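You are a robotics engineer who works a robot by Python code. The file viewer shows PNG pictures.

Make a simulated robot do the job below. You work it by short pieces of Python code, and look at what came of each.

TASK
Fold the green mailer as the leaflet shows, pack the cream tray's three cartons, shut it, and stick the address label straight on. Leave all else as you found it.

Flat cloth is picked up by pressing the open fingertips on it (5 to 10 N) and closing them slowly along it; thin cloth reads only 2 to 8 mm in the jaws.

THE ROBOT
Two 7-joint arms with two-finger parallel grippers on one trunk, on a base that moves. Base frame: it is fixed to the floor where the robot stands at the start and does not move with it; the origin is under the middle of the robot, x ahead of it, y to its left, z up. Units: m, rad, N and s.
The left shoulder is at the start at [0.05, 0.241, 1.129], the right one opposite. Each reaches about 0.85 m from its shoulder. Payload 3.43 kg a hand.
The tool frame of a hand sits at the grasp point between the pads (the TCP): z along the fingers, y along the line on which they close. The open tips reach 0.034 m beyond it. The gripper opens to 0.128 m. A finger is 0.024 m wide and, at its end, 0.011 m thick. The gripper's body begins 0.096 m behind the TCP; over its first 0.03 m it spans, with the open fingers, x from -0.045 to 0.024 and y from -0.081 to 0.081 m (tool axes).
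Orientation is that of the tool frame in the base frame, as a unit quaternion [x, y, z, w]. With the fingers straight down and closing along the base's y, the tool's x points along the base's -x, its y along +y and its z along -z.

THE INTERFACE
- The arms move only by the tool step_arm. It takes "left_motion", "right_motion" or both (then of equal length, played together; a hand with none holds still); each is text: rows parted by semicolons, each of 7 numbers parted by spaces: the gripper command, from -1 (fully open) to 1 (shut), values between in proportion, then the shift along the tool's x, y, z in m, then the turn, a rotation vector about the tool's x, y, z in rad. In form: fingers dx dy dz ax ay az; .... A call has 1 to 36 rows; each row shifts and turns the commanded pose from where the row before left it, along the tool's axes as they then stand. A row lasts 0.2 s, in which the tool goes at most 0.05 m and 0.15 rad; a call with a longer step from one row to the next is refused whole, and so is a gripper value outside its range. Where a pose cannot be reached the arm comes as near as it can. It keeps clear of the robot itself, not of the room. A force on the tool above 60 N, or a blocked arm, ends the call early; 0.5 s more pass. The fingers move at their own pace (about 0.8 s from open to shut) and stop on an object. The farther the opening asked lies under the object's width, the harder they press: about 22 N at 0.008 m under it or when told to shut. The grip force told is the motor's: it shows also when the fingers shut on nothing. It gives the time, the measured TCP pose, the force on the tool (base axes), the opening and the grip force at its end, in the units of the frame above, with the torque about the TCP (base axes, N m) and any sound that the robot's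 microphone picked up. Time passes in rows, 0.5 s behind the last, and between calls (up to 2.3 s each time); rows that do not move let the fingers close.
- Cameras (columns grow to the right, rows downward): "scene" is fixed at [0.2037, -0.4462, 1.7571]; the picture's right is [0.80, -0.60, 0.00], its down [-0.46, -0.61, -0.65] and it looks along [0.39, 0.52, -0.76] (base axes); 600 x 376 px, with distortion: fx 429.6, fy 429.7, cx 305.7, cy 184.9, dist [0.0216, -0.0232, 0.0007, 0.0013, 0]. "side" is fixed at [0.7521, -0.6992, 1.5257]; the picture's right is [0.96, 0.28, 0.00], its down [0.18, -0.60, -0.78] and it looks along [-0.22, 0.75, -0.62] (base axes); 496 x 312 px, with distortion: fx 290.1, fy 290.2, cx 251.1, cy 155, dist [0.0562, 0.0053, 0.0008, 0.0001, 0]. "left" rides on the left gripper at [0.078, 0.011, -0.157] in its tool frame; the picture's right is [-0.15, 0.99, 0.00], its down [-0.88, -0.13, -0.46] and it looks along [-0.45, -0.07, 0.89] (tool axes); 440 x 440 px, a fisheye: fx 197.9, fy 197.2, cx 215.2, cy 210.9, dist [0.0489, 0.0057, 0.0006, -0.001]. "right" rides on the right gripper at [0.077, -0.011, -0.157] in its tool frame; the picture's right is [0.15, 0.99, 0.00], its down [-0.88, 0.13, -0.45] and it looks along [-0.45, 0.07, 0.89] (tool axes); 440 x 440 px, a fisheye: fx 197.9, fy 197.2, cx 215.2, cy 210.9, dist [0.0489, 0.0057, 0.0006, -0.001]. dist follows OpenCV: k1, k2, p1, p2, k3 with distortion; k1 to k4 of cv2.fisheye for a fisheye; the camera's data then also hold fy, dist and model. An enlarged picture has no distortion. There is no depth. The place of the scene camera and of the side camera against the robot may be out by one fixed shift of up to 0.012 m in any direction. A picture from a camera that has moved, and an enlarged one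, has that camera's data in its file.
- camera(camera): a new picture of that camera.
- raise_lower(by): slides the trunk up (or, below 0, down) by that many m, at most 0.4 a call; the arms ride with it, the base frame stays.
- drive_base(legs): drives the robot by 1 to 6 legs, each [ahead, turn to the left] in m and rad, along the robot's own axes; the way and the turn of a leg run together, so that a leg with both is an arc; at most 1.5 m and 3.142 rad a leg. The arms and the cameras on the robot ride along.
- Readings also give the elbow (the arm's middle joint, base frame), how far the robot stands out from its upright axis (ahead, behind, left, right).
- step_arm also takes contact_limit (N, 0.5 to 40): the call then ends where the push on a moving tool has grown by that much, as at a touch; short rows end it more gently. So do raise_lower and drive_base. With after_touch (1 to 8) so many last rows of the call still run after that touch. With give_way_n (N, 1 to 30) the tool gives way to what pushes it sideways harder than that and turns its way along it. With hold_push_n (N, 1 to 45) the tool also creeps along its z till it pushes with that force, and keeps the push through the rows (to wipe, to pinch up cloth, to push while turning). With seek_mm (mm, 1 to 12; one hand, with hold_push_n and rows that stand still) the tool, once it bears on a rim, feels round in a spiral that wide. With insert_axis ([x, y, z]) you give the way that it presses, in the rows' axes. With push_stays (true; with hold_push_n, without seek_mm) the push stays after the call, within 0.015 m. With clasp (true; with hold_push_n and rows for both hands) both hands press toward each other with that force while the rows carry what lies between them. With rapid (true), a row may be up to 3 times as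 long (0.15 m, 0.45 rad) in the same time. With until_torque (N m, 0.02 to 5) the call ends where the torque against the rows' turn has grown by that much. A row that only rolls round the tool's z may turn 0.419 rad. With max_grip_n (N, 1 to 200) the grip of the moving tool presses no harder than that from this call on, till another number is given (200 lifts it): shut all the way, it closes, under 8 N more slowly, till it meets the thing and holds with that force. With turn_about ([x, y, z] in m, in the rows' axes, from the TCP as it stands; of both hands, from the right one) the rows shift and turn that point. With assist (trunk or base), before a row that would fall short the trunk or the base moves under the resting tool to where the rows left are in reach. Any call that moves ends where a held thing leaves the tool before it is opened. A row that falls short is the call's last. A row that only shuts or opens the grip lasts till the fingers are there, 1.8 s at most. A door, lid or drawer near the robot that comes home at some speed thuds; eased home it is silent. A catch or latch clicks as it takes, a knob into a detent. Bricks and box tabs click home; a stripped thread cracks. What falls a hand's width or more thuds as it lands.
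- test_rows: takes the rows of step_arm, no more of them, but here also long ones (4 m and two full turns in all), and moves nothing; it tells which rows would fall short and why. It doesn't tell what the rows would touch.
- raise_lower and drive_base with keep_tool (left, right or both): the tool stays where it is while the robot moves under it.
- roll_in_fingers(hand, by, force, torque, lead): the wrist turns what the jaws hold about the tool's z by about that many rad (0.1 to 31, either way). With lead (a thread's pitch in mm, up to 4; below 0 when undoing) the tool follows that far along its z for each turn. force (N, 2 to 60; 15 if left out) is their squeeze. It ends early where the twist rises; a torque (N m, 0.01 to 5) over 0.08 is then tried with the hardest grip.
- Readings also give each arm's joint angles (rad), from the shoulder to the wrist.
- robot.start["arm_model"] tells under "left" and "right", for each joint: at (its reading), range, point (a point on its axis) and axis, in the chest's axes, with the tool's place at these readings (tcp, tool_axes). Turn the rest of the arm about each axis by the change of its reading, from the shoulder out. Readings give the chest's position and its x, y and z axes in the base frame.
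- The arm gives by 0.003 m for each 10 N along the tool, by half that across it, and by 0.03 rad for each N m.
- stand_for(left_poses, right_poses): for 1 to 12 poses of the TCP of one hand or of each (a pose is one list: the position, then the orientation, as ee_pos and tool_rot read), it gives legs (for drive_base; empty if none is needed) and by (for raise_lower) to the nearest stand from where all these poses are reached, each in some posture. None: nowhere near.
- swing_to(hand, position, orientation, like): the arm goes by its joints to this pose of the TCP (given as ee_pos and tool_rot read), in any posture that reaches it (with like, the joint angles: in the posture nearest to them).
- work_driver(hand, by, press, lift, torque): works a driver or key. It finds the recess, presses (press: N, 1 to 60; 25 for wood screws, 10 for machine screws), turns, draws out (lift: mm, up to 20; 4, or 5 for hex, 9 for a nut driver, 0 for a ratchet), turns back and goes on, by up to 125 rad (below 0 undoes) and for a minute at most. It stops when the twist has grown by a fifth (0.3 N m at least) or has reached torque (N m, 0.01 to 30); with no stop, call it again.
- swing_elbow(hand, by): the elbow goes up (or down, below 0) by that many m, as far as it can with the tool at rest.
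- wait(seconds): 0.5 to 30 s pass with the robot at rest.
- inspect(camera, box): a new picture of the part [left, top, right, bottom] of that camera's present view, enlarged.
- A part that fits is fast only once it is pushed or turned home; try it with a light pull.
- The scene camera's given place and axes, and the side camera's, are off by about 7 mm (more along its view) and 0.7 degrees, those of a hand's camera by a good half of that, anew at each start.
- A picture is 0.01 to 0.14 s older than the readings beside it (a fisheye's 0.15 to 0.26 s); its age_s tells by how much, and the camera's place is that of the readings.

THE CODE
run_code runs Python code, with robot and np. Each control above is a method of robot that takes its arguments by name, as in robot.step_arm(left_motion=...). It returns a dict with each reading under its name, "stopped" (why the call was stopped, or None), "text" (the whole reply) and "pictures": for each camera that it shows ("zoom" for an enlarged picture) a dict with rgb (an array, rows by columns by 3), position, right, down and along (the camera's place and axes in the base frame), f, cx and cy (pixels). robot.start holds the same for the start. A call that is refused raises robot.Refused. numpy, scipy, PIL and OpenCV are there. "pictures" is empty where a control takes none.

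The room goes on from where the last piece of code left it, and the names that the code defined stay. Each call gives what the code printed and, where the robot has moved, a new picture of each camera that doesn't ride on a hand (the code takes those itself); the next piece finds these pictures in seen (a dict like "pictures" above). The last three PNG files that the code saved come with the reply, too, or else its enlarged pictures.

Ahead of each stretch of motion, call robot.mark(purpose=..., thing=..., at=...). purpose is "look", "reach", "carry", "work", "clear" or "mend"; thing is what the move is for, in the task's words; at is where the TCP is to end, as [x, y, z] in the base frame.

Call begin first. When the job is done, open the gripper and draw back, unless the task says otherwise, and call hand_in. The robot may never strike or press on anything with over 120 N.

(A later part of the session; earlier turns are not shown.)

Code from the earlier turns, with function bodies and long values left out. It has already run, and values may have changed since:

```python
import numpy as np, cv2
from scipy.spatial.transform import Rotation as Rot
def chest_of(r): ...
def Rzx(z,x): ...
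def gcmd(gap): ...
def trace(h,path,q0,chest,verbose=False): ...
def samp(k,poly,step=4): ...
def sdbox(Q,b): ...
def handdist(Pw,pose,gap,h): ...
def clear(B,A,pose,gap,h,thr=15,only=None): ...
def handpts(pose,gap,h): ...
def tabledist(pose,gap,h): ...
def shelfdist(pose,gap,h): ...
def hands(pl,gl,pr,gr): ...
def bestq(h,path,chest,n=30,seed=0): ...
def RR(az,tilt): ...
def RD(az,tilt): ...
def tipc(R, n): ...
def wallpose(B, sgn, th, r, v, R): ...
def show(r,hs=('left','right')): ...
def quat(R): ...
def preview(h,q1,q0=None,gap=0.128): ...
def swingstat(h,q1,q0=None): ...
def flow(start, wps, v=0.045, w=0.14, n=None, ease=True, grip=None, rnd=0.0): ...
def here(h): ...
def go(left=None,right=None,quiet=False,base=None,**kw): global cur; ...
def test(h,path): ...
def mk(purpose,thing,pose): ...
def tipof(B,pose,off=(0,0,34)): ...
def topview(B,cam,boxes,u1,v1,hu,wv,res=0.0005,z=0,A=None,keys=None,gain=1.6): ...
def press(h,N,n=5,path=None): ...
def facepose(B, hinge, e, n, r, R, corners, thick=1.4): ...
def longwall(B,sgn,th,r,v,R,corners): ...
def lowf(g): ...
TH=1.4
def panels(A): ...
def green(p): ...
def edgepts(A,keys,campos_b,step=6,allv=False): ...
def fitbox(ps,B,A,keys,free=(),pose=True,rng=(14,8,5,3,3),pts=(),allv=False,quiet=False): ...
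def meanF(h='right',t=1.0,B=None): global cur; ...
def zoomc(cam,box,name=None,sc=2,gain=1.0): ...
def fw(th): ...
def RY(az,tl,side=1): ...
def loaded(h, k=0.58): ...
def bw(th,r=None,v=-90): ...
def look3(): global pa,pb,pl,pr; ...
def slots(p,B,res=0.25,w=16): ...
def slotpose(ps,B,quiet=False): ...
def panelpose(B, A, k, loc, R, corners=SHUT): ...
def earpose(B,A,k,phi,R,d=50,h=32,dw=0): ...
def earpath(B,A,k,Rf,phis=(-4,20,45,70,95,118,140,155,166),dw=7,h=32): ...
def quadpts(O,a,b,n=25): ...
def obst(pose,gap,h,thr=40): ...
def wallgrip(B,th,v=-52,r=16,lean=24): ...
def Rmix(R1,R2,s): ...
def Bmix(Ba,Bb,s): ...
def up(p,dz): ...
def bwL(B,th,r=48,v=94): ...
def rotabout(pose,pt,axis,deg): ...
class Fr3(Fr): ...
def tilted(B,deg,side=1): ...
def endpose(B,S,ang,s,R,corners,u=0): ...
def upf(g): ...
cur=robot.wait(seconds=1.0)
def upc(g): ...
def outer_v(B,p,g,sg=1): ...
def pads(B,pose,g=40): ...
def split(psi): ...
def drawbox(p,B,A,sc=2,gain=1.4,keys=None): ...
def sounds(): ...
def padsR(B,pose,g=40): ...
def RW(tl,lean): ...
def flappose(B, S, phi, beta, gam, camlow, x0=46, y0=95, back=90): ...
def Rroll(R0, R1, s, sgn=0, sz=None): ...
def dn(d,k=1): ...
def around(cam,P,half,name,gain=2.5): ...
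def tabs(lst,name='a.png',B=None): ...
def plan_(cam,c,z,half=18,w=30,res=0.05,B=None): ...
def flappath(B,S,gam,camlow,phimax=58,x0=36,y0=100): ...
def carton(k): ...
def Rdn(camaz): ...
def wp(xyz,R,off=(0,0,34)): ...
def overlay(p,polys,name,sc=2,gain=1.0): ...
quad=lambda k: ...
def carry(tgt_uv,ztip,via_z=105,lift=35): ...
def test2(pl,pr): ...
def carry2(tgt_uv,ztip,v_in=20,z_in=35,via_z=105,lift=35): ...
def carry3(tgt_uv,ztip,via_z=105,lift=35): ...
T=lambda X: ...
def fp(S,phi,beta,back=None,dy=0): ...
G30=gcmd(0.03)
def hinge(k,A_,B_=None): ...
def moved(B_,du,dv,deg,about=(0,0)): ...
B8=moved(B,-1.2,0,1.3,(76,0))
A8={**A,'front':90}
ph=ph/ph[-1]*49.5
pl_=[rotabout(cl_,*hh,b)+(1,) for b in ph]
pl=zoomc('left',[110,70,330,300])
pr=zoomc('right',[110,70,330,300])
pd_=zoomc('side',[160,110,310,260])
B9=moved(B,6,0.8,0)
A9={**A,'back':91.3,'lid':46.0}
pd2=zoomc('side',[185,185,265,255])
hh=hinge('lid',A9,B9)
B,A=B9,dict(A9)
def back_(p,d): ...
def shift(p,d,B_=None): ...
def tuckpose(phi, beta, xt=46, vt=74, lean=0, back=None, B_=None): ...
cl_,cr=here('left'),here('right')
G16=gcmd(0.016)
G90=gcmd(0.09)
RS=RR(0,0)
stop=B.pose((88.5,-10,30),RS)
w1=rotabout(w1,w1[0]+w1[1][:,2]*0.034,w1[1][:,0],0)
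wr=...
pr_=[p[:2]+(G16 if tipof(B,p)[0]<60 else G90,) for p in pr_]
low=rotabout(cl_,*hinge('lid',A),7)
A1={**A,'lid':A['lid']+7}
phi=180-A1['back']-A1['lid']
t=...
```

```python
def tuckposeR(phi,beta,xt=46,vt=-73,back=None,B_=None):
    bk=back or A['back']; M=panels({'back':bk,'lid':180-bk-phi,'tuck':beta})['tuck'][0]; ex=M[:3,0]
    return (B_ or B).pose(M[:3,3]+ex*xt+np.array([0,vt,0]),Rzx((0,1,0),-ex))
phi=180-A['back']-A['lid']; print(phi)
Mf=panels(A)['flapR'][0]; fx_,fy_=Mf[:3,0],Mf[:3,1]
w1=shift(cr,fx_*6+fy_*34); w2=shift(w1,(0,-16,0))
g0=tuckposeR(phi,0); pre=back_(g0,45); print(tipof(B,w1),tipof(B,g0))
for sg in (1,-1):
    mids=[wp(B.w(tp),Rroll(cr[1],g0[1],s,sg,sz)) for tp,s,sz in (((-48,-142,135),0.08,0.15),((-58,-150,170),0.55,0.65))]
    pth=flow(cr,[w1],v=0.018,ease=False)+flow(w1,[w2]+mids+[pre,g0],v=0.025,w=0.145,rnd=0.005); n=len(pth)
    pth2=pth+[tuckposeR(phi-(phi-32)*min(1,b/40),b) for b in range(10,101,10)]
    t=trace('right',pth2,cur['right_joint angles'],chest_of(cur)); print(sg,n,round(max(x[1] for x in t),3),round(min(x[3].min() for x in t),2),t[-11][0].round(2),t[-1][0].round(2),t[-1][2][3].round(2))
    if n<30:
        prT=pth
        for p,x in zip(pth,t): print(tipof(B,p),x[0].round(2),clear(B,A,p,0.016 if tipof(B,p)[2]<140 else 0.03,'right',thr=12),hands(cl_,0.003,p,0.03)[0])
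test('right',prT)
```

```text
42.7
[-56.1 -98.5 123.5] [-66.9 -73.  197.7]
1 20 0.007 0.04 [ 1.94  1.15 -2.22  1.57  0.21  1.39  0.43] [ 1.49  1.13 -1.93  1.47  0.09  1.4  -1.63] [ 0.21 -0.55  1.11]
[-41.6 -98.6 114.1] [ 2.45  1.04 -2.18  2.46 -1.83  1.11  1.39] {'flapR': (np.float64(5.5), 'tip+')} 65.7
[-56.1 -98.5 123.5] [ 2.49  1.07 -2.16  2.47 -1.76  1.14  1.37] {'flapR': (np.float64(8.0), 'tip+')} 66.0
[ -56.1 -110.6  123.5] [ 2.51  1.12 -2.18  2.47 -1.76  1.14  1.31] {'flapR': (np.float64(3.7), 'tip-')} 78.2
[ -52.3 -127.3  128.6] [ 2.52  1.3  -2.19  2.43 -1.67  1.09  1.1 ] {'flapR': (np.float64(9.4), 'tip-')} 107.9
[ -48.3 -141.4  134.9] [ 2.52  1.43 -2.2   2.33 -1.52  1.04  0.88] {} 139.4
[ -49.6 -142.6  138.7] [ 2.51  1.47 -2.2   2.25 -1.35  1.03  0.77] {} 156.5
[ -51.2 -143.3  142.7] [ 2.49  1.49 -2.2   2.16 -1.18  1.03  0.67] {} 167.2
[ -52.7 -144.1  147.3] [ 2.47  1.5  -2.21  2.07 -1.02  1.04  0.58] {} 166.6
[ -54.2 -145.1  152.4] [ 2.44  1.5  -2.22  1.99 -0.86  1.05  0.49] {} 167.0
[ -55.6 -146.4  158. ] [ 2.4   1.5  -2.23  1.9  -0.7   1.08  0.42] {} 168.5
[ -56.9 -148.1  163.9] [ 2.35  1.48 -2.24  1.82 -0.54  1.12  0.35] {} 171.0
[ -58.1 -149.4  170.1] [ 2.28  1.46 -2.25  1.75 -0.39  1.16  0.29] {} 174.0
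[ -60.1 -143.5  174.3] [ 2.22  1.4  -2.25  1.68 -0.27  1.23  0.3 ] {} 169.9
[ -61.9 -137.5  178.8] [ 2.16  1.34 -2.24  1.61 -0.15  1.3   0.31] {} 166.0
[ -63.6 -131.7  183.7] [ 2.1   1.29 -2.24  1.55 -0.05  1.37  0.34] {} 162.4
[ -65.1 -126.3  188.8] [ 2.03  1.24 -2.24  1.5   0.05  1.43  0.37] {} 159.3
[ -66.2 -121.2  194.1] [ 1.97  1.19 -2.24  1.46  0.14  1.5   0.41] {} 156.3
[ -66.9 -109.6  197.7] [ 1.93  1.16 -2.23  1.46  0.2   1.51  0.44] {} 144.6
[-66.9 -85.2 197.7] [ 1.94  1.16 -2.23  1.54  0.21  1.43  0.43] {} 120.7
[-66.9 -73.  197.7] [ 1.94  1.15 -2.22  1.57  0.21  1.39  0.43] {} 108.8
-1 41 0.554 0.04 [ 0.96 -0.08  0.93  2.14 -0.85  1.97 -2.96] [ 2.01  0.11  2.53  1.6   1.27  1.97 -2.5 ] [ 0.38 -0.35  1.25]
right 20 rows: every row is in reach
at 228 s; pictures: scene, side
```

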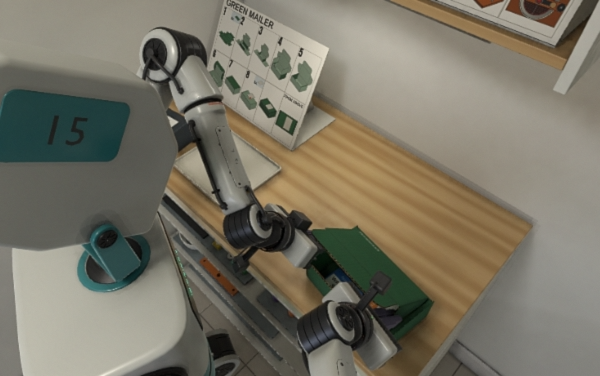

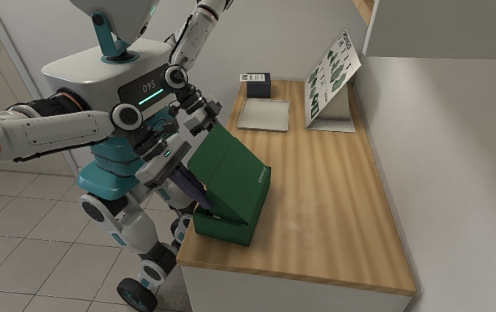

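```python
w1=shift(cr,fx_*7+fy_*36); w2=shift(w1,(0,-16,0))
g0=tuckposeR(phi,0,vt=-81); pre=back_(g0,36)
mids=[wp(B.w(tp),Rroll(cr[1],g0[1],s,1,sz)) for tp,s,sz in (((-50,-142,135),0.08,0.15),((-58,-148,170),0.55,0.65))]
pth=flow(cr,[w1],v=0.019,ease=False)+flow(w1,[w2]+mids+[pre,g0],v=0.025,w=0.145,rnd=0.005)
pth=[p[:2]+(G16 if i<5 else G30,) for i,p in enumerate(pth)]
print([clear(B,A,p,0.016 if i<6 else 0.03,'right',thr=9) for i,p in enumerate(pth)])
if test('right',pth):
    mk('reach','tuck flap of the lid',g0); go(right=[cr+(G16,)]+pth); sounds(); print(cur['left_force'],tipof(B,here('right')))
    pr=zoomc('right',[110,70,330,300]); ps_=zoomc('scene',[290,160,500,370]); pd_=zoomc('side',[160,110,310,260])
    drawbox(pr,B,A).save('a.png'); drawbox(ps_,B,A).save('b.png'); drawbox(pd_,B,A).save('c.png')
```

```text
[{'flapR': (np.float64(5.6), 'tip+')}, {}, {'flapR': (np.float64(6.0), 'tip-')}, {}, {}, {}, {}, {}, {}, {}, {}, {}, {}, {}, {}, {}, {}, {}, {}, {}]
right 20 rows: every row is in reach
t 232.8 stopped: None
right [0.4856, -0.2954, 1.0789] [-0.655, 0.265, 0.254, 0.66] F [-0.4, -0.4, 0.4] T [0.03, 0.01, -0.02] gap 0.03 0.0 q [1.87, 1.18, -2.12, 1.54, 0.17, 1.42, 0.48]
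right joints allow a turn about the tool's z of: [2.618, -3.665] | chest [0.1019, -0.0106, 1.1291]
right err mm [ 0.6 -2.1 -1.5] deg [ 0.06  0.38 -0.22]
SOUND: [] {}
[0.5, 0.8, -0.5] [-66.1 -83.1 196.2]
at 233 s; pictures: scene, side, a.png, b.png, c.png
```

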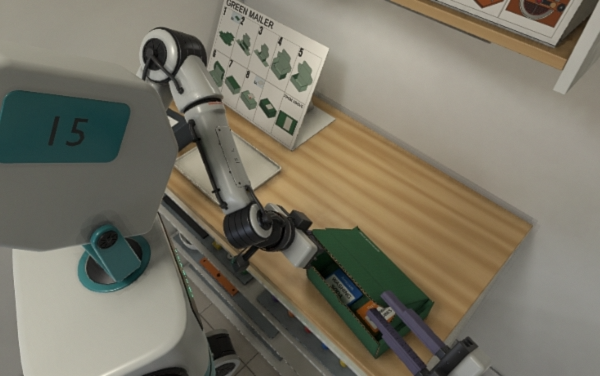

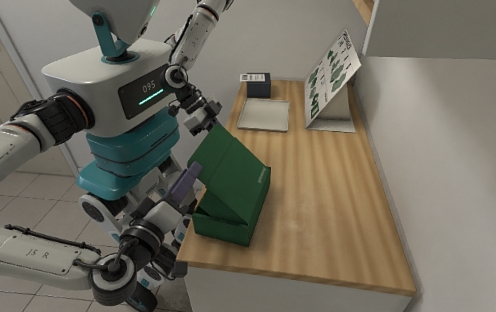

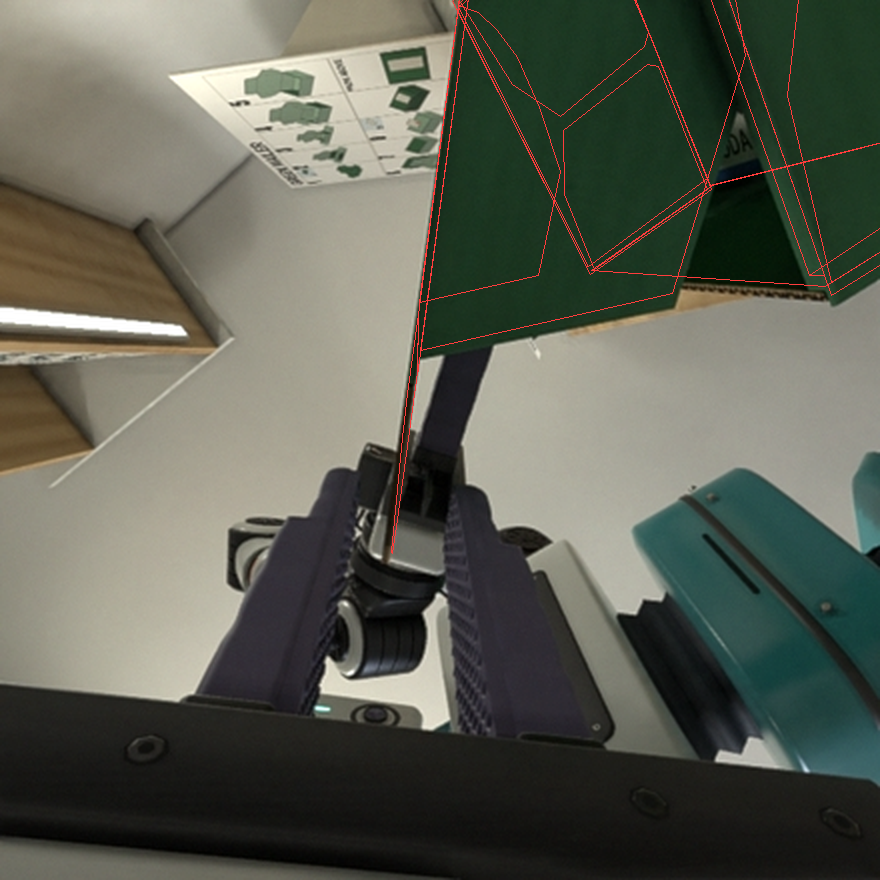

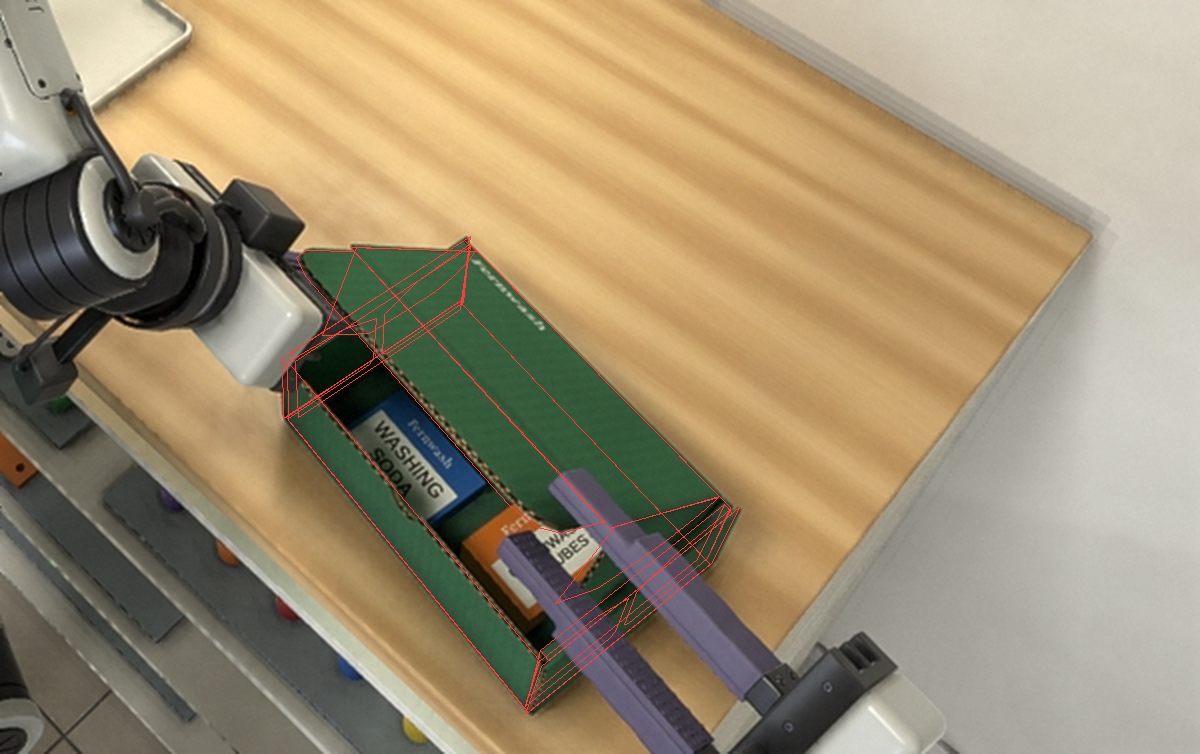

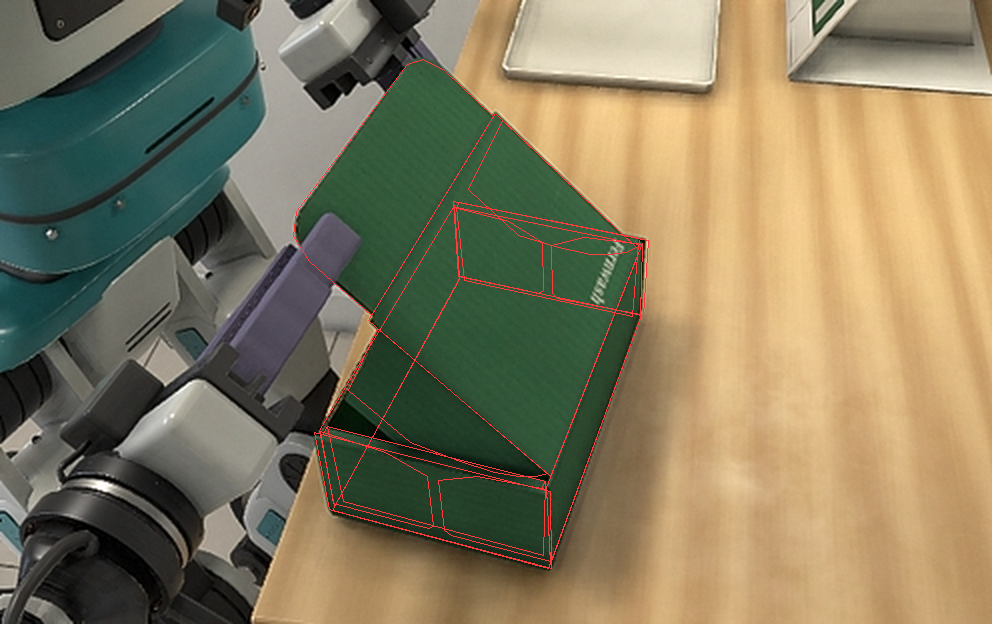

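```python
A['flapR']=88.5
mk('reach','tuck flap of the lid',g0); go(right=[g0+(gcmd(0.02),),g0+(1,)])
cl_,cr=here('left'),here('right')
Mf=panels(A)['flapL'][0]; fx_,fy_=Mf[:3,0],-Mf[:3,1]
w1=shift(cl_,fx_*6+fy_*36); w2=shift(w1,(0,18,0)); RS=RD(0,0); stop=B.pose((88.5,30,30),RS)
wl=[w2,wp(B.w((-40,143,135)),B.R@RD(-8,33)),wp(B.w((30,150,138)),B.R@RD(-15,16)),B.pose((93,70,112),RS),B.pose((93,30,80),RS),stop]
pl_=flow(cl_,[w1],v=0.019,ease=False)+flow(w1,wl,v=0.028,w=0.13,rnd=0.005); pl_=[p[:2]+(G16 if tipof(B,p)[0]<40 else G90,) for p in pl_]
bs=np.cumsum([0.5]+[1]*11+[0.5]); bs=bs/bs[-1]
ht=hinge('tuck',A); hl=hinge('lid',A)
def rollpose(b,dphi): return rotabout(rotabout(cr,*ht,b),*hl,dphi)
# lid and tuck turn the same way: share the roll between them
st=[(95*s,9*s) for s in bs]
pr_=[cr+(1,)]*5+[rollpose(*x)+(1,) for x in st]; st=[(0,0)]*5+st
n=max(len(pl_),len(pr_)); t=trace('left',pl_,cur['left_joint angles'],chest_of(cur))
for i in range(n):
    p=pl_[min(i,len(pl_)-1)]; q=pr_[min(i,len(pr_)-1)]; b,d=st[min(i,len(st)-1)]; A2={**A,'tuck':b,'lid':A['lid']+d}
    print(tipof(B,p),t[min(i,len(t)-1)][0].round(2),clear(B,A2,p,0.016 if p[2]==G16 else 0.09,'left',thr=10),round(b),{k:v for k,v in clear(B,A2,q,0.003,'right',thr=12).items() if k!='tuck'},tabledist(q,0.003,'right'))
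print(max(np.linalg.norm(Rot.from_matrix(a[1].T@b[1]).as_rotvec()) for a,b in zip(pr_,pr_[1:])))
test2(pl_,pr_)
```

```text
t 233.6 stopped: None
right [0.4857, -0.2929, 1.083] [-0.659, 0.259, 0.25, 0.661] F [0.9, 2.1, 1.5] T [0.13, -0.1, -0.06] gap 0.0022 21.6 q [1.87, 1.18, -2.12, 1.54, 0.17, 1.41, 0.47]
right joints allow a turn about the tool's z of: [2.618, -3.665] | chest [0.102, -0.0105, 1.1291]
right err mm [0.7 0.4 2.6] deg [-0.12 -0.53  0.02]
[-41.7  98.1 115.9] [ 2.45  0.03 -1.94  2.08  1.63 -1.24  2.16] {'flapL': (np.float64(5.3), 'tip+')} 0 {} 139.1
[-57.   98.  125.9] [ 2.48  0.03 -1.89  2.1   1.68 -1.27  2.17] {'flapL': (np.float64(8.2), 'tip+')} 0 {} 139.1
[-57.  111.6 125.9] [ 2.49  0.07 -1.9   2.15  1.67 -1.26  2.17] {'flapL': (np.float64(5.4), 'tip-')} 0 {} 139.1
[-47.9 130.2 130.7] [ 2.48  0.21 -1.91  2.19  1.66 -1.23  2.  ] {'flapL': (np.float64(9.1), 'tip-')} 0 {} 139.1
[-34.  143.5 135.2] [ 2.44  0.34 -1.93  2.17  1.7  -1.21  1.76] {} 0 {} 139.1
[-10.  145.8 135.9] [ 2.38  0.38 -1.94  2.03  1.78 -1.22  1.52] {} 4 {} 134.0
[ 13.9 148.3 137.1] [ 2.31  0.4  -1.93  1.87  1.87 -1.26  1.29] {} 12 {} 124.4
[ 35.  143.8 135.9] [ 2.25  0.36 -1.93  1.69  1.95 -1.32  1.13] {} 20 {} 116.0
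[ 50.4 124.5 129.3] [ 2.19  0.26 -1.93  1.51  2.01 -1.37  1.11] {} 28 {} 108.8
[ 65.7 105.1 123. ] [ 2.12  0.16 -1.93  1.3   2.06 -1.43  1.07] {} 36 {} 102.9
[ 81.   85.5 116.8] [ 2.05  0.04 -1.94  1.05  2.11 -1.51  1.02] {} 44 {} 94.5
[ 93.   65.4 108.3] [ 1.98 -0.09 -1.94  0.78  2.14 -1.59  0.96] {} 51 {} 83.3
[93.  44.1 91.3] [ 1.93 -0.17 -1.94  0.69  2.13 -1.59  0.95] {} 59 {} 74.4
[92.2 30.  70.8] [ 1.88 -0.22 -1.95  0.63  2.1  -1.57  0.95] {'back': (np.float64(9.3), 'tip-'), 'lid': (np.float64(9.3), 'tip-')} 67 {} 68.4
[89.7 30.  43.6] [ 1.85 -0.19 -1.96  0.7   2.08 -1.51  0.99] {'back': (np.float64(6.3), 'tip-'), 'lid': (np.float64(6.9), 'tip-')} 75 {} 64.5
[88.5 30.  30. ] [ 1.83 -0.18 -1.96  0.73  2.06 -1.49  1.  ] {'back': (np.float64(4.7), 'tip+'), 'lid': (np.float64(5.7), 'tip-')} 83 {'flapR': (np.float64(11.9), 'tip+')} 62.8
[88.5 30.  30. ] [ 1.83 -0.18 -1.96  0.73  2.06 -1.49  1.  ] {'back': (np.float64(4.7), 'tip+'), 'lid': (np.float64(5.7), 'tip-')} 91 {'flapR': (np.float64(6.9), 'tip+')} 62.6
[88.5 30.  30. ] [ 1.83 -0.18 -1.96  0.73  2.06 -1.49  1.  ] {'back': (np.float64(4.7), 'tip+'), 'lid': (np.float64(5.7), 'tip-')} 95 {'flapR': (np.float64(4.4), 'tip+')} 60.4
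0.1512618685061755
18 rows: every row is in reach
at 234 s; pictures: scene, side
```

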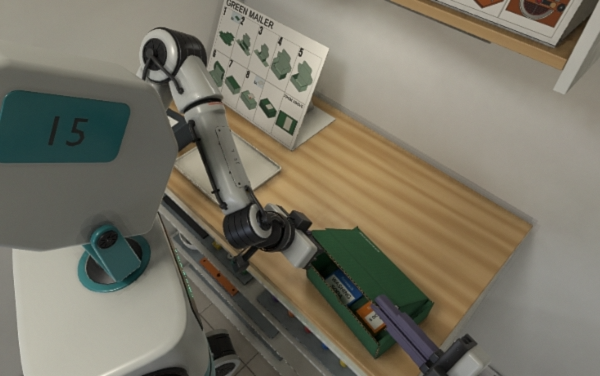

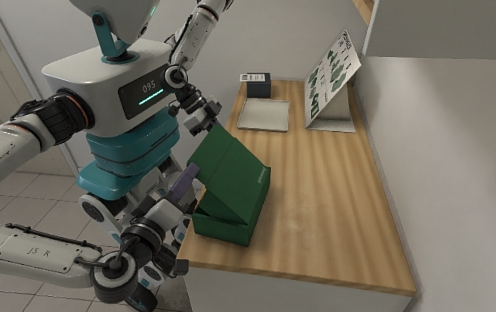

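```python
mk('reach','back wall of the mailer',stop); go(left=[cl_+(G16,)]+pl_); print(tipof(B,here('left')),cur['right_force'])
A['flapL']=88.5
cr=here('right'); bs=np.cumsum([0.5]+[1]*12+[0.5]); bs=bs/bs[-1]
pr_=[rollpose(96*s,9*s)+(1,) for s in bs]
if cur['stopped'] is None and np.linalg.norm(cur['left_force'])<4:
    mk('work','tuck flap of the lid',pr_[-1]); go(right=pr_); sounds(); print(cur['left_force'],tipof(B,here('right')))
    A['tuck']=95; A['lid']+=9
pr=zoomc('right',[110,70,330,300]); ps_=zoomc('scene',[290,160,500,370]); pd_=zoomc('side',[160,110,310,260])
drawbox(pr,B,A).save('a.png'); drawbox(ps_,B,A).save('b.png'); drawbox(pd_,B,A).save('c.png')
```

```text
t 238.0 stopped: None
left [0.6433, -0.1488, 0.9467] [0.007, 1.0, 0.0, 0.002] F [-0.2, 0.2, 0.4] T [0.02, 0.01, 0.01] gap 0.0902 0.1 q [1.84, -0.19, -1.99, 0.71, 2.1, -1.48, 0.98]
left joints allow a turn about the tool's z of: [4.014, -2.094] | chest [0.1017, -0.0105, 1.1292]
left err mm [ 1.1  1.6 -0. ] deg [-0.   -0.23 -0.05]
[89.7 31.6 30. ] [-1.0, -0.2, 2.1]
t 241.2 stopped: None
right [0.4812, -0.2929, 0.9905] [0.605, 0.362, 0.37, -0.605] F [-0.1, -0.6, 0.7] T [0.18, 0.17, 0.02] gap 0.0022 22.0 q [1.41, 1.15, -1.81, 1.46, 0.04, 1.42, -1.49]
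right joints allow a turn about the tool's z of: [4.712, -1.571] | chest [0.1014, -0.0101, 1.1325]
right err mm [-0.1  0.1 -0.4] deg [0.32 0.3  0.23]
SOUND: [] {}
[0.0, 0.1, 0.0] [-70.8 -80.6 108. ]
at 241 s; pictures: scene, side, a.png, b.png, c.png
```

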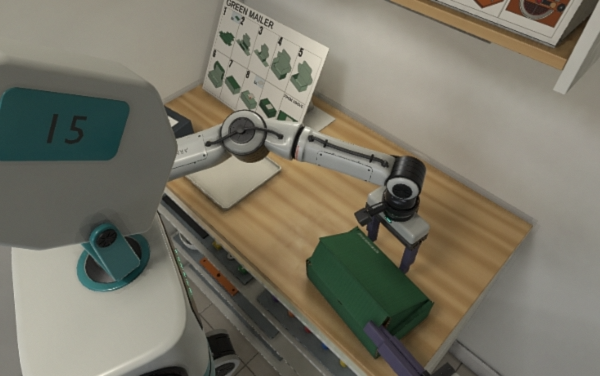

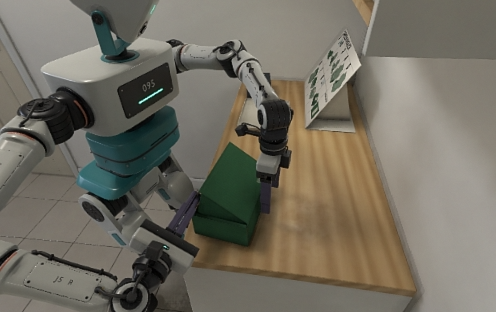

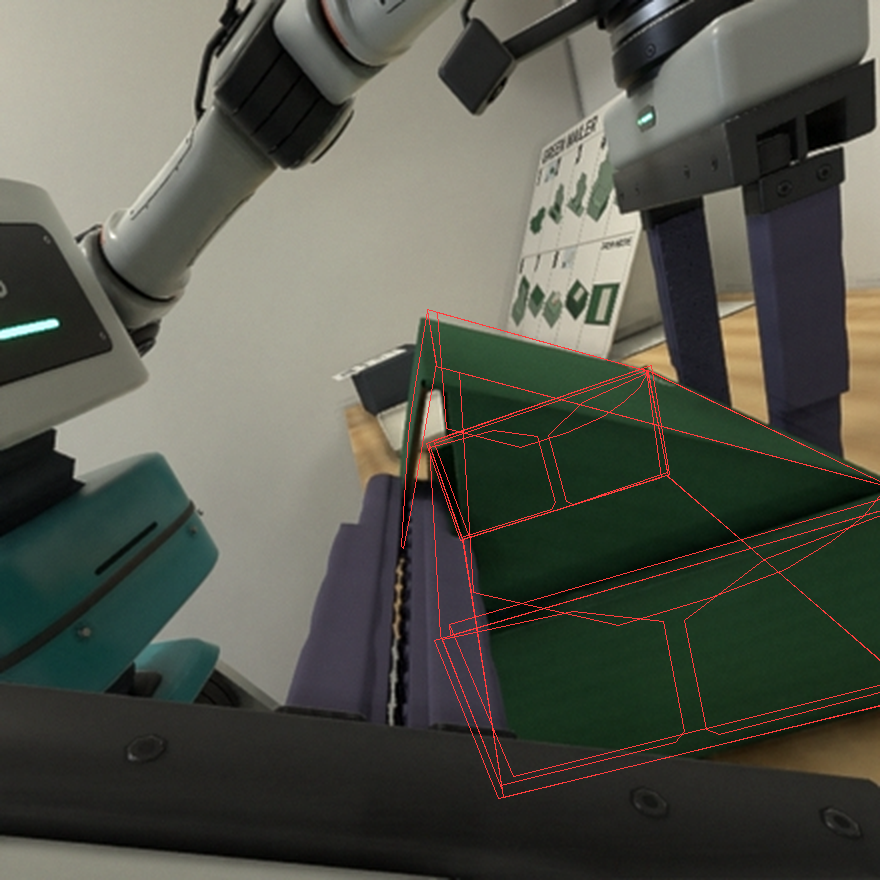

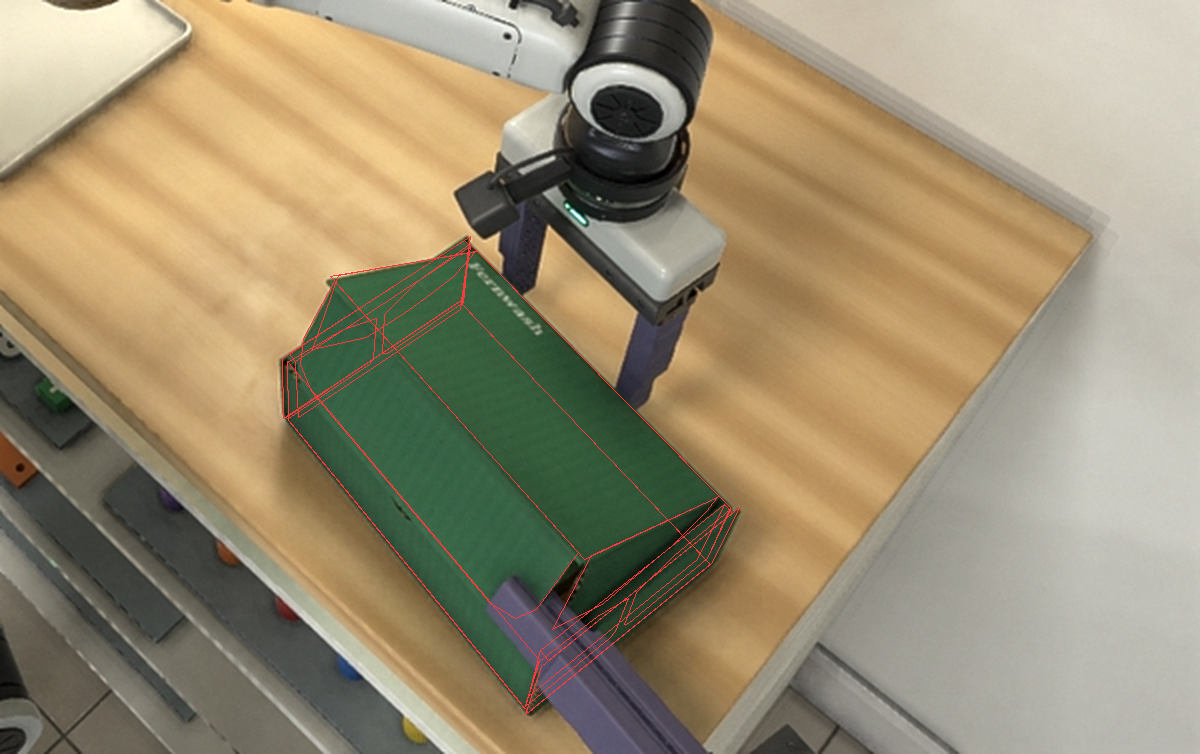

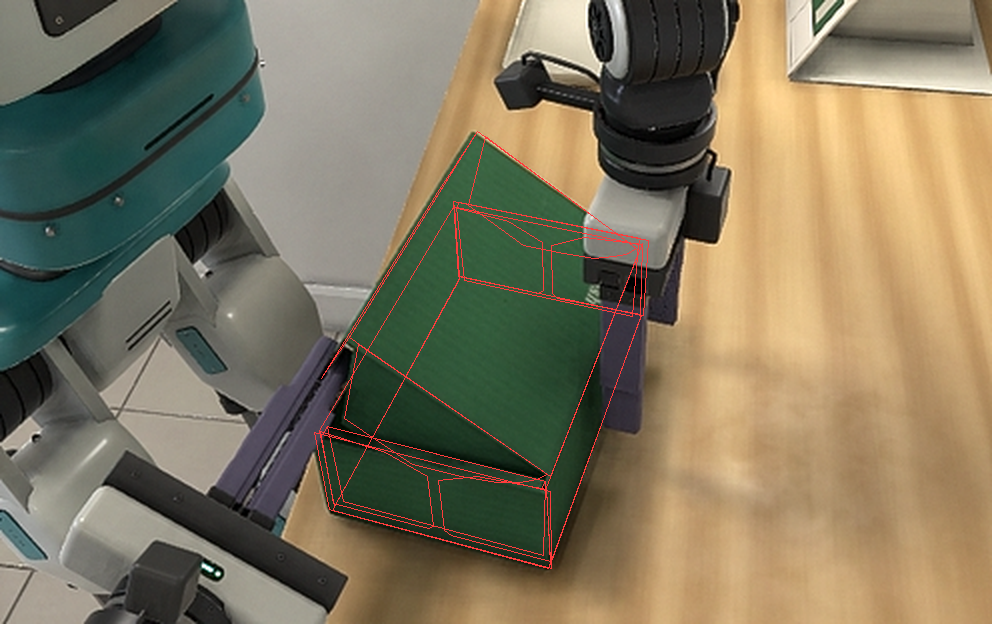

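```python
cr=here('right'); Mt=panels(A)['tuck'][0]; nout=-Mt[:3,2]; print(nout)
pth=[]
for g,o in ((12,6),(22,11.5),(32,17),(42,22.5),(52,28)): pth.append(shift(cr,nout*o)+(gcmd(g/1000),))
e=pth[-1]; G52=e[2]
pth+=[shift(e,(0,-10,0))+(G52,),shift(e,(0,-24,0))+(G52,),shift(e,(0,-32,2))+(G52,)]
mk('clear','tuck flap of the lid',pth[-1]); go(right=pth); sounds(); print(cur['left_force'],tipof(B,here('right')))
pr=zoomc('right',[110,70,350,300]); ps_=zoomc('scene',[280,190,460,370]); pd_=zoomc('side',[160,110,310,260])
A['tuck']=52
B10,A10=fitbox([pr,ps_,pd_],B,A,['front','outL','outR','lid','tuck','flapR'],free=['lid','tuck'],pose=True,rng=(14,8,5,3,3))
drawbox(pr,B10,A10).save('a.png'); drawbox(ps_,B10,A10).save('b.png'); drawbox(pd_,B10,A10).save('c.png')
```

```text
[-0.87714616 -0.          0.4802235 ]
t 243.1 stopped: None
right [0.4582, -0.3249, 1.0041] [0.606, 0.363, 0.372, -0.602] F [0.3, -0.6, 0.1] T [0.04, 0.01, 0.02] gap 0.052 0.1 q [1.42, 1.25, -1.79, 1.48, 0.01, 1.5, -1.46]
right joints allow a turn about the tool's z of: [4.712, -1.571] | chest [0.1013, -0.0101, 1.1325]
right err mm [ 2.  -0.3 -1.8] deg [-0.24 -0.29 -0.24]
SOUND: [] {}
[0.3, -0.3, -0.8] [ -93.2 -112.9  121.5]
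fit d(u,v,deg) [-0.25 -0.23  0.63] {'lid': 56.7, 'tuck': 39.5} n 172 med 0.58
at 243 s; pictures: scene, side, a.png, b.png, c.png
```

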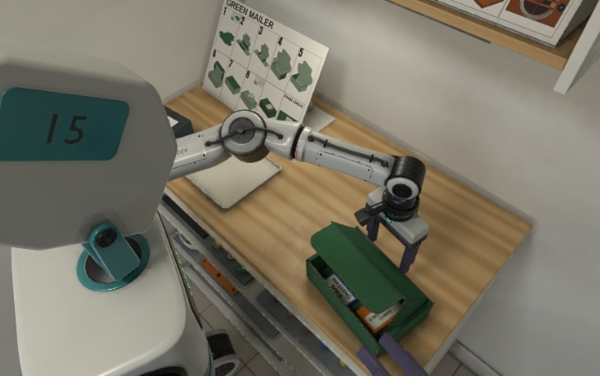

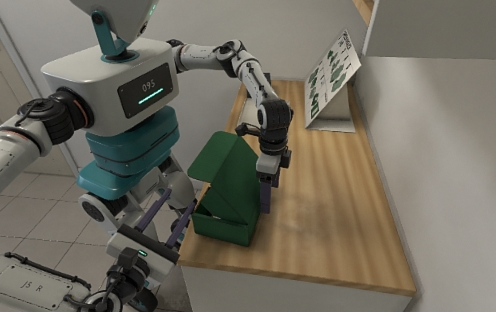

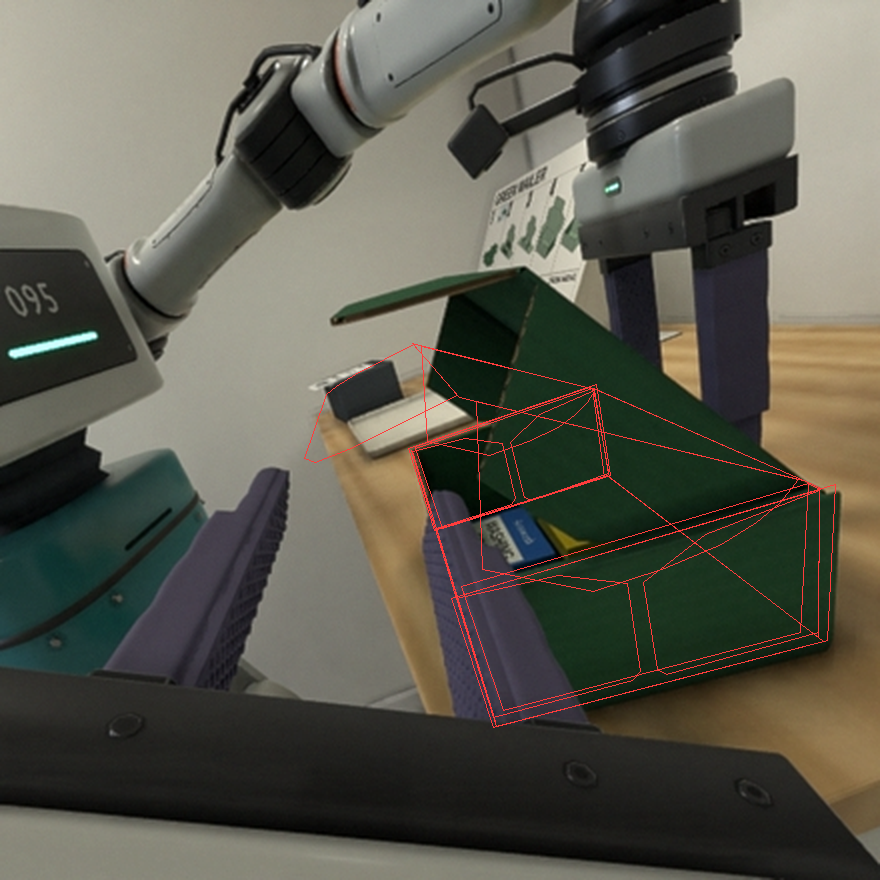

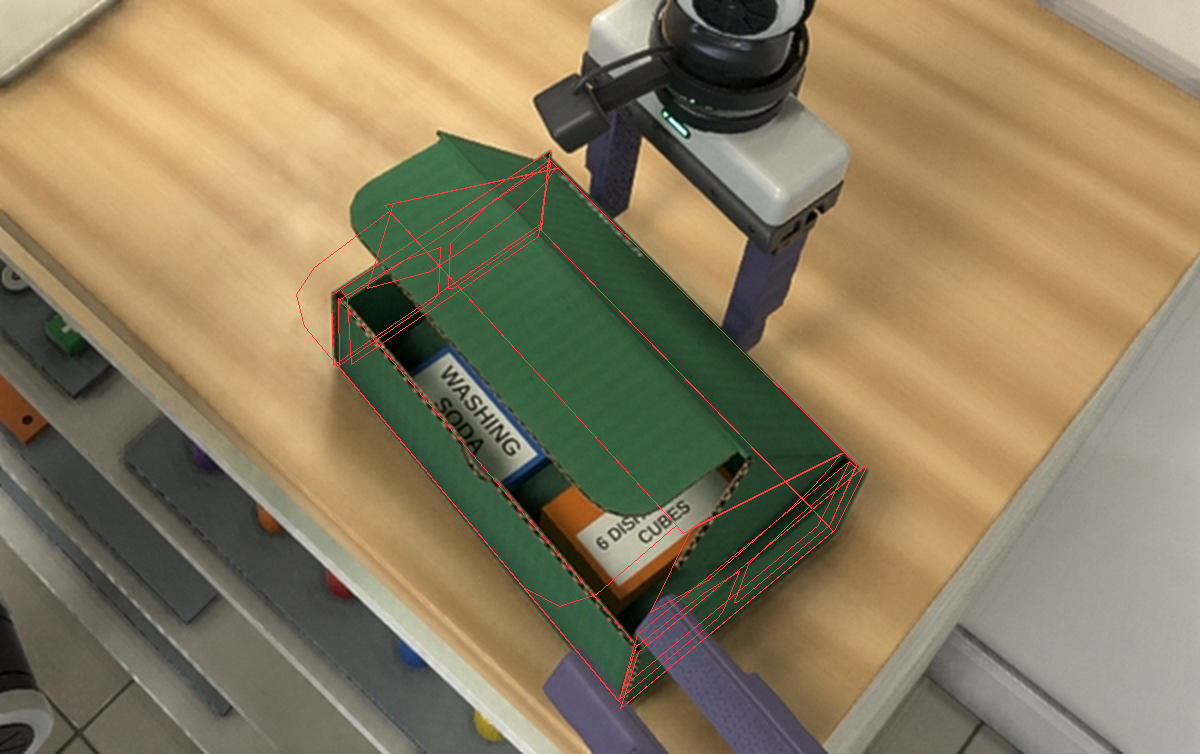

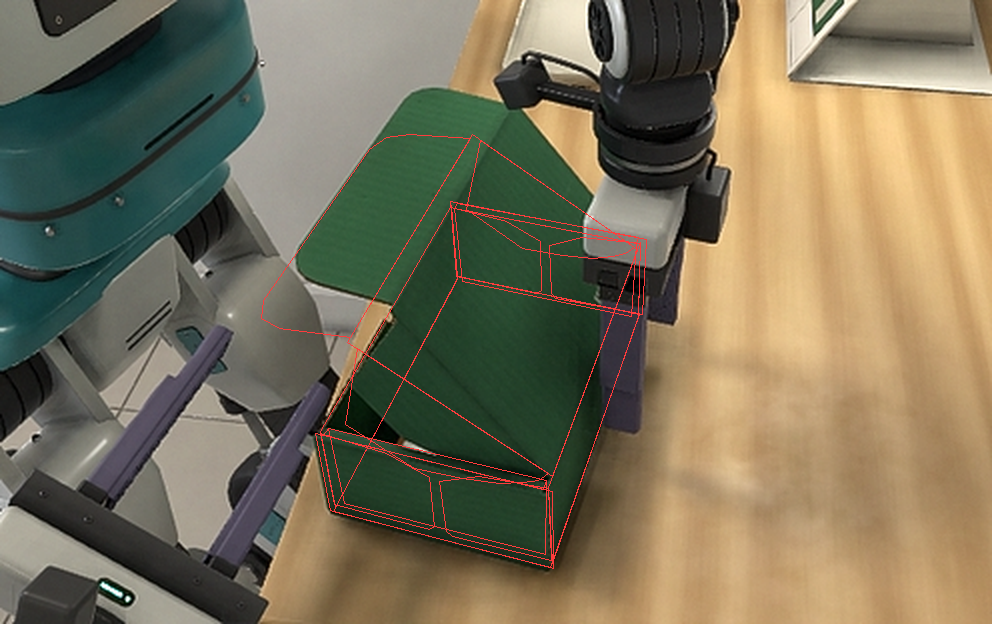

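```python
A10=dict(A,lid=34,tuck=48,flapL=87,flapR=87)
B10,A10=fitbox([pr,ps_,pd_],B,A10,['front','outL','outR','lid','tuck','flapR'],free=['lid','tuck','back'],pose=False,rng=(14,8,5,3,3))
print(180-A10['back']-A10['lid'])
drawbox(pr,B10,A10).save('a.png')
pd2=zoomc('side',[195,190,265,245],'b.png',2,2.2); pl=zoomc('left',[200,40,400,240]); drawbox(pl,B10,A10,keys=['lid','tuck']).save('c.png')
```

```text
fit d(u,v,deg) [0. 0. 0.] {'lid': 40.3, 'tuck': 45.9, 'back': 90.3} n 238 med 0.83
49.46741697571511
at 243 s; pictures: a.png, b.png, c.png
```

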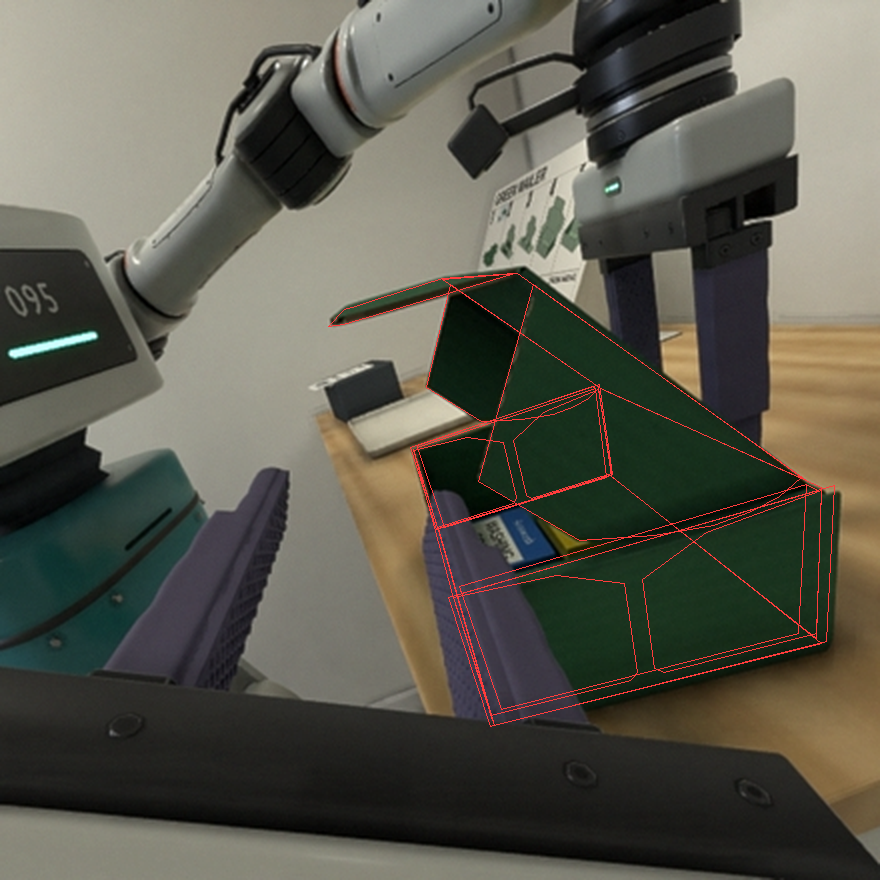

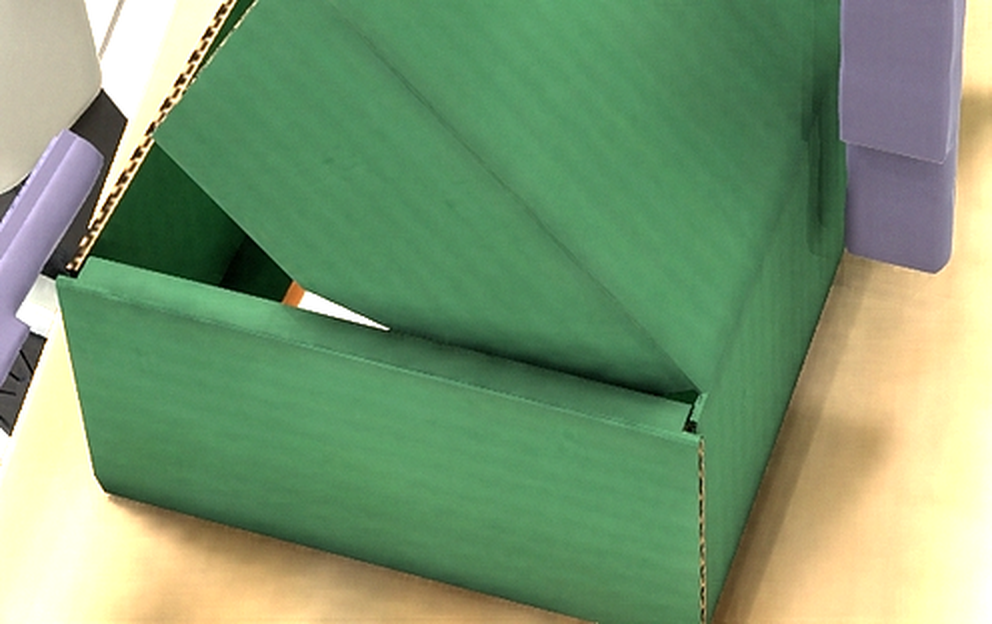

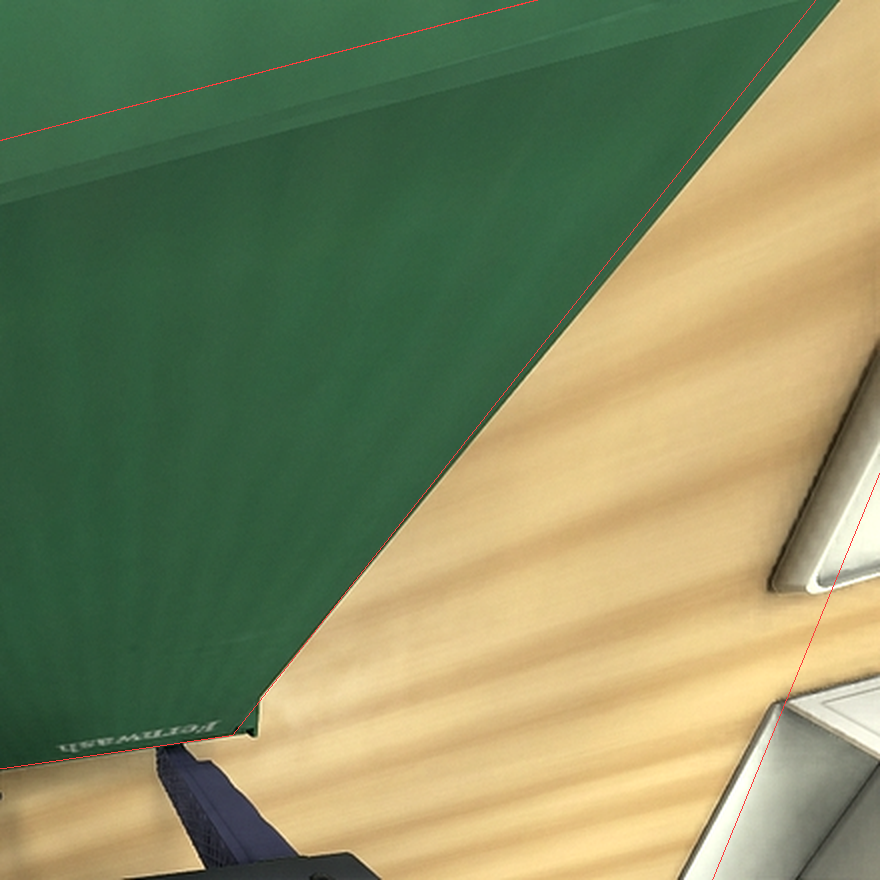

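```python
from scipy.optimize import brentq
A=dict(A10); GV=68
def AA(phi,beta,bk=None): bk=bk or A['back']; return {**A,'back':bk,'lid':180-bk-phi,'tuck':beta}
def RV(rho,tl=60): return Rot.from_euler('y',-rho,degrees=True).as_matrix()@RR(90,tl)
FC=[(x,-GV/2-y,34) for x in(-12,12) for y in(0,8)]; UC=[(x,GV/2+y,34) for x in(-12,12) for y in(0,8)]
def vpose(phi,beta,d,rho,v=-8,B_=None,bk=None):
    M=panels(AA(phi,beta,bk))['tuck'][0]; return panelpose(B_ or B,AA(phi,beta,bk),'tuck',(d,v*M[1,1]),RV(rho),FC)
def lidgap(p,phi,B_=None,bk=None):
    M=panels(AA(phi,0,bk))['lid'][0]; Q=(B_ or B).b(p[0]+np.array(UC)@p[1].T/1000)-M[:3,3]; d=-Q@M[:3,2]-TH; i=d.argmin(); return d[i],Q[i]@M[:3,0]
def edge(phi,beta,bk=None): M=panels(AA(phi,beta,bk))['tuck'][0]; return (M[:3,3]+M[:3,0]*66.5-M[:3,2]*TH)[[0,2]].round(1)
keysV=[(49.5,46,54,-8),(47.5,60,53,-4),(44,76,52,2),(40,91,50,9),(36,103,48,None),(33,111,46,None),(29,111,46,None),(24,110,45,None)]
WV=[]
for phi,beta,d,rho in keysV:
    if rho is None: rho=brentq(lambda r:lidgap(vpose(phi,beta,d,r),phi)[0]-(2 if phi>34 else 0.5),-10,60)
    p=vpose(phi,beta,d,rho); WV.append(p)
    print(phi,beta,round(rho,1),tipof(B,p),'lid',np.round(lidgap(p,phi),1),'edge',edge(phi,beta),clear(B,AA(phi,beta),p,GV/1000,'right',thr=12,only=['front','outR','stripR','flapR']),hands(here('left'),0.09,p,GV/1000))
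cr=here('right'); GVc=gcmd(GV/1000)
pre=shift(WV[0],(-2,0,12)); 
wr=[wp(B.w((-85,-135,165)),Rroll(cr[1],pre[1],0.4)),wp(B.w((-55,-105,208)),Rroll(cr[1],pre[1],0.8)),shift(pre,(0,-25,3)),pre]
pth=flow(cr,wr,v=0.03,w=0.13,rnd=0.01,grip=GVc)
print([clear(B,A,p,GV/1000,'right',thr=14) for p in pth],[hands(here('left'),0.09,p,GV/1000)[0] for p in pth[-3:]])
test('right',pth+flow(pre,WV,v=0.015,grip=GVc))
```

```text
49.5 46 -8 [-35.3  -8.  188.1] lid [  8.1 125.4] edge [-86.  183.5] {} (np.float64(31.3), 'tip+')
47.5 60 -4 [-39.5  -8.  173. ] lid [  1.4 117.7] edge [-88.6 161.8] {} (np.float64(40.0), 'tip+')
44 76 2 [-40.4  -8.  154.3] lid [ -2.2 106.6] edge [-86.7 134.8] {} (np.float64(52.2), 'tip+')
40 91 9 [-36.6  -8.  139.3] lid [ 0.1 95.9] edge [-79.  110.8] {} (np.float64(56.1), 'fing+')
36 103 11.9 [-31.   -8.  127.5] lid [ 2. 85.] edge [-69.4  93.2] {} (np.float64(52.2), 'fing+')
33 111 8.9 [-25.2  -8.  118.6] lid [ 0.5 74.2] edge [-61.4  83.1] {} (np.float64(45.5), 'fing+')
29 111 12.9 [-28.3  -8.  111.7] lid [ 0.5 74.2] edge [-61.9  73.8] {} (np.float64(51.7), 'fing+')
24 110 17.2 [-31.9  -8.  103.6] lid [ 0.5 74.7] edge [-62.8  62.3] {'front': (np.float64(7.8), 'tip-')} (np.float64(59.1), 'fing+')
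[{'flapR': (np.float64(12.3), 'tip+')}, {}, {}, {}, {'lid': (np.float64(10.5), 'tip+'), 'tuck': (np.float64(12.9), 'tip+')}, {'lid': (np.float64(11.0), 'tip+'), 'tuck': (np.float64(11.0), 'tip+')}, {'lid': (np.float64(13.9), 'tip+'), 'tuck': (np.float64(13.9), 'tip+')}, {}, {'tuck': (np.float64(12.3), 'tip-')}] [np.float64(61.1), np.float64(39.8), np.float64(26.4)]
right 17 rows: every row is in reach
at 243 s; pictures: scene, side
```

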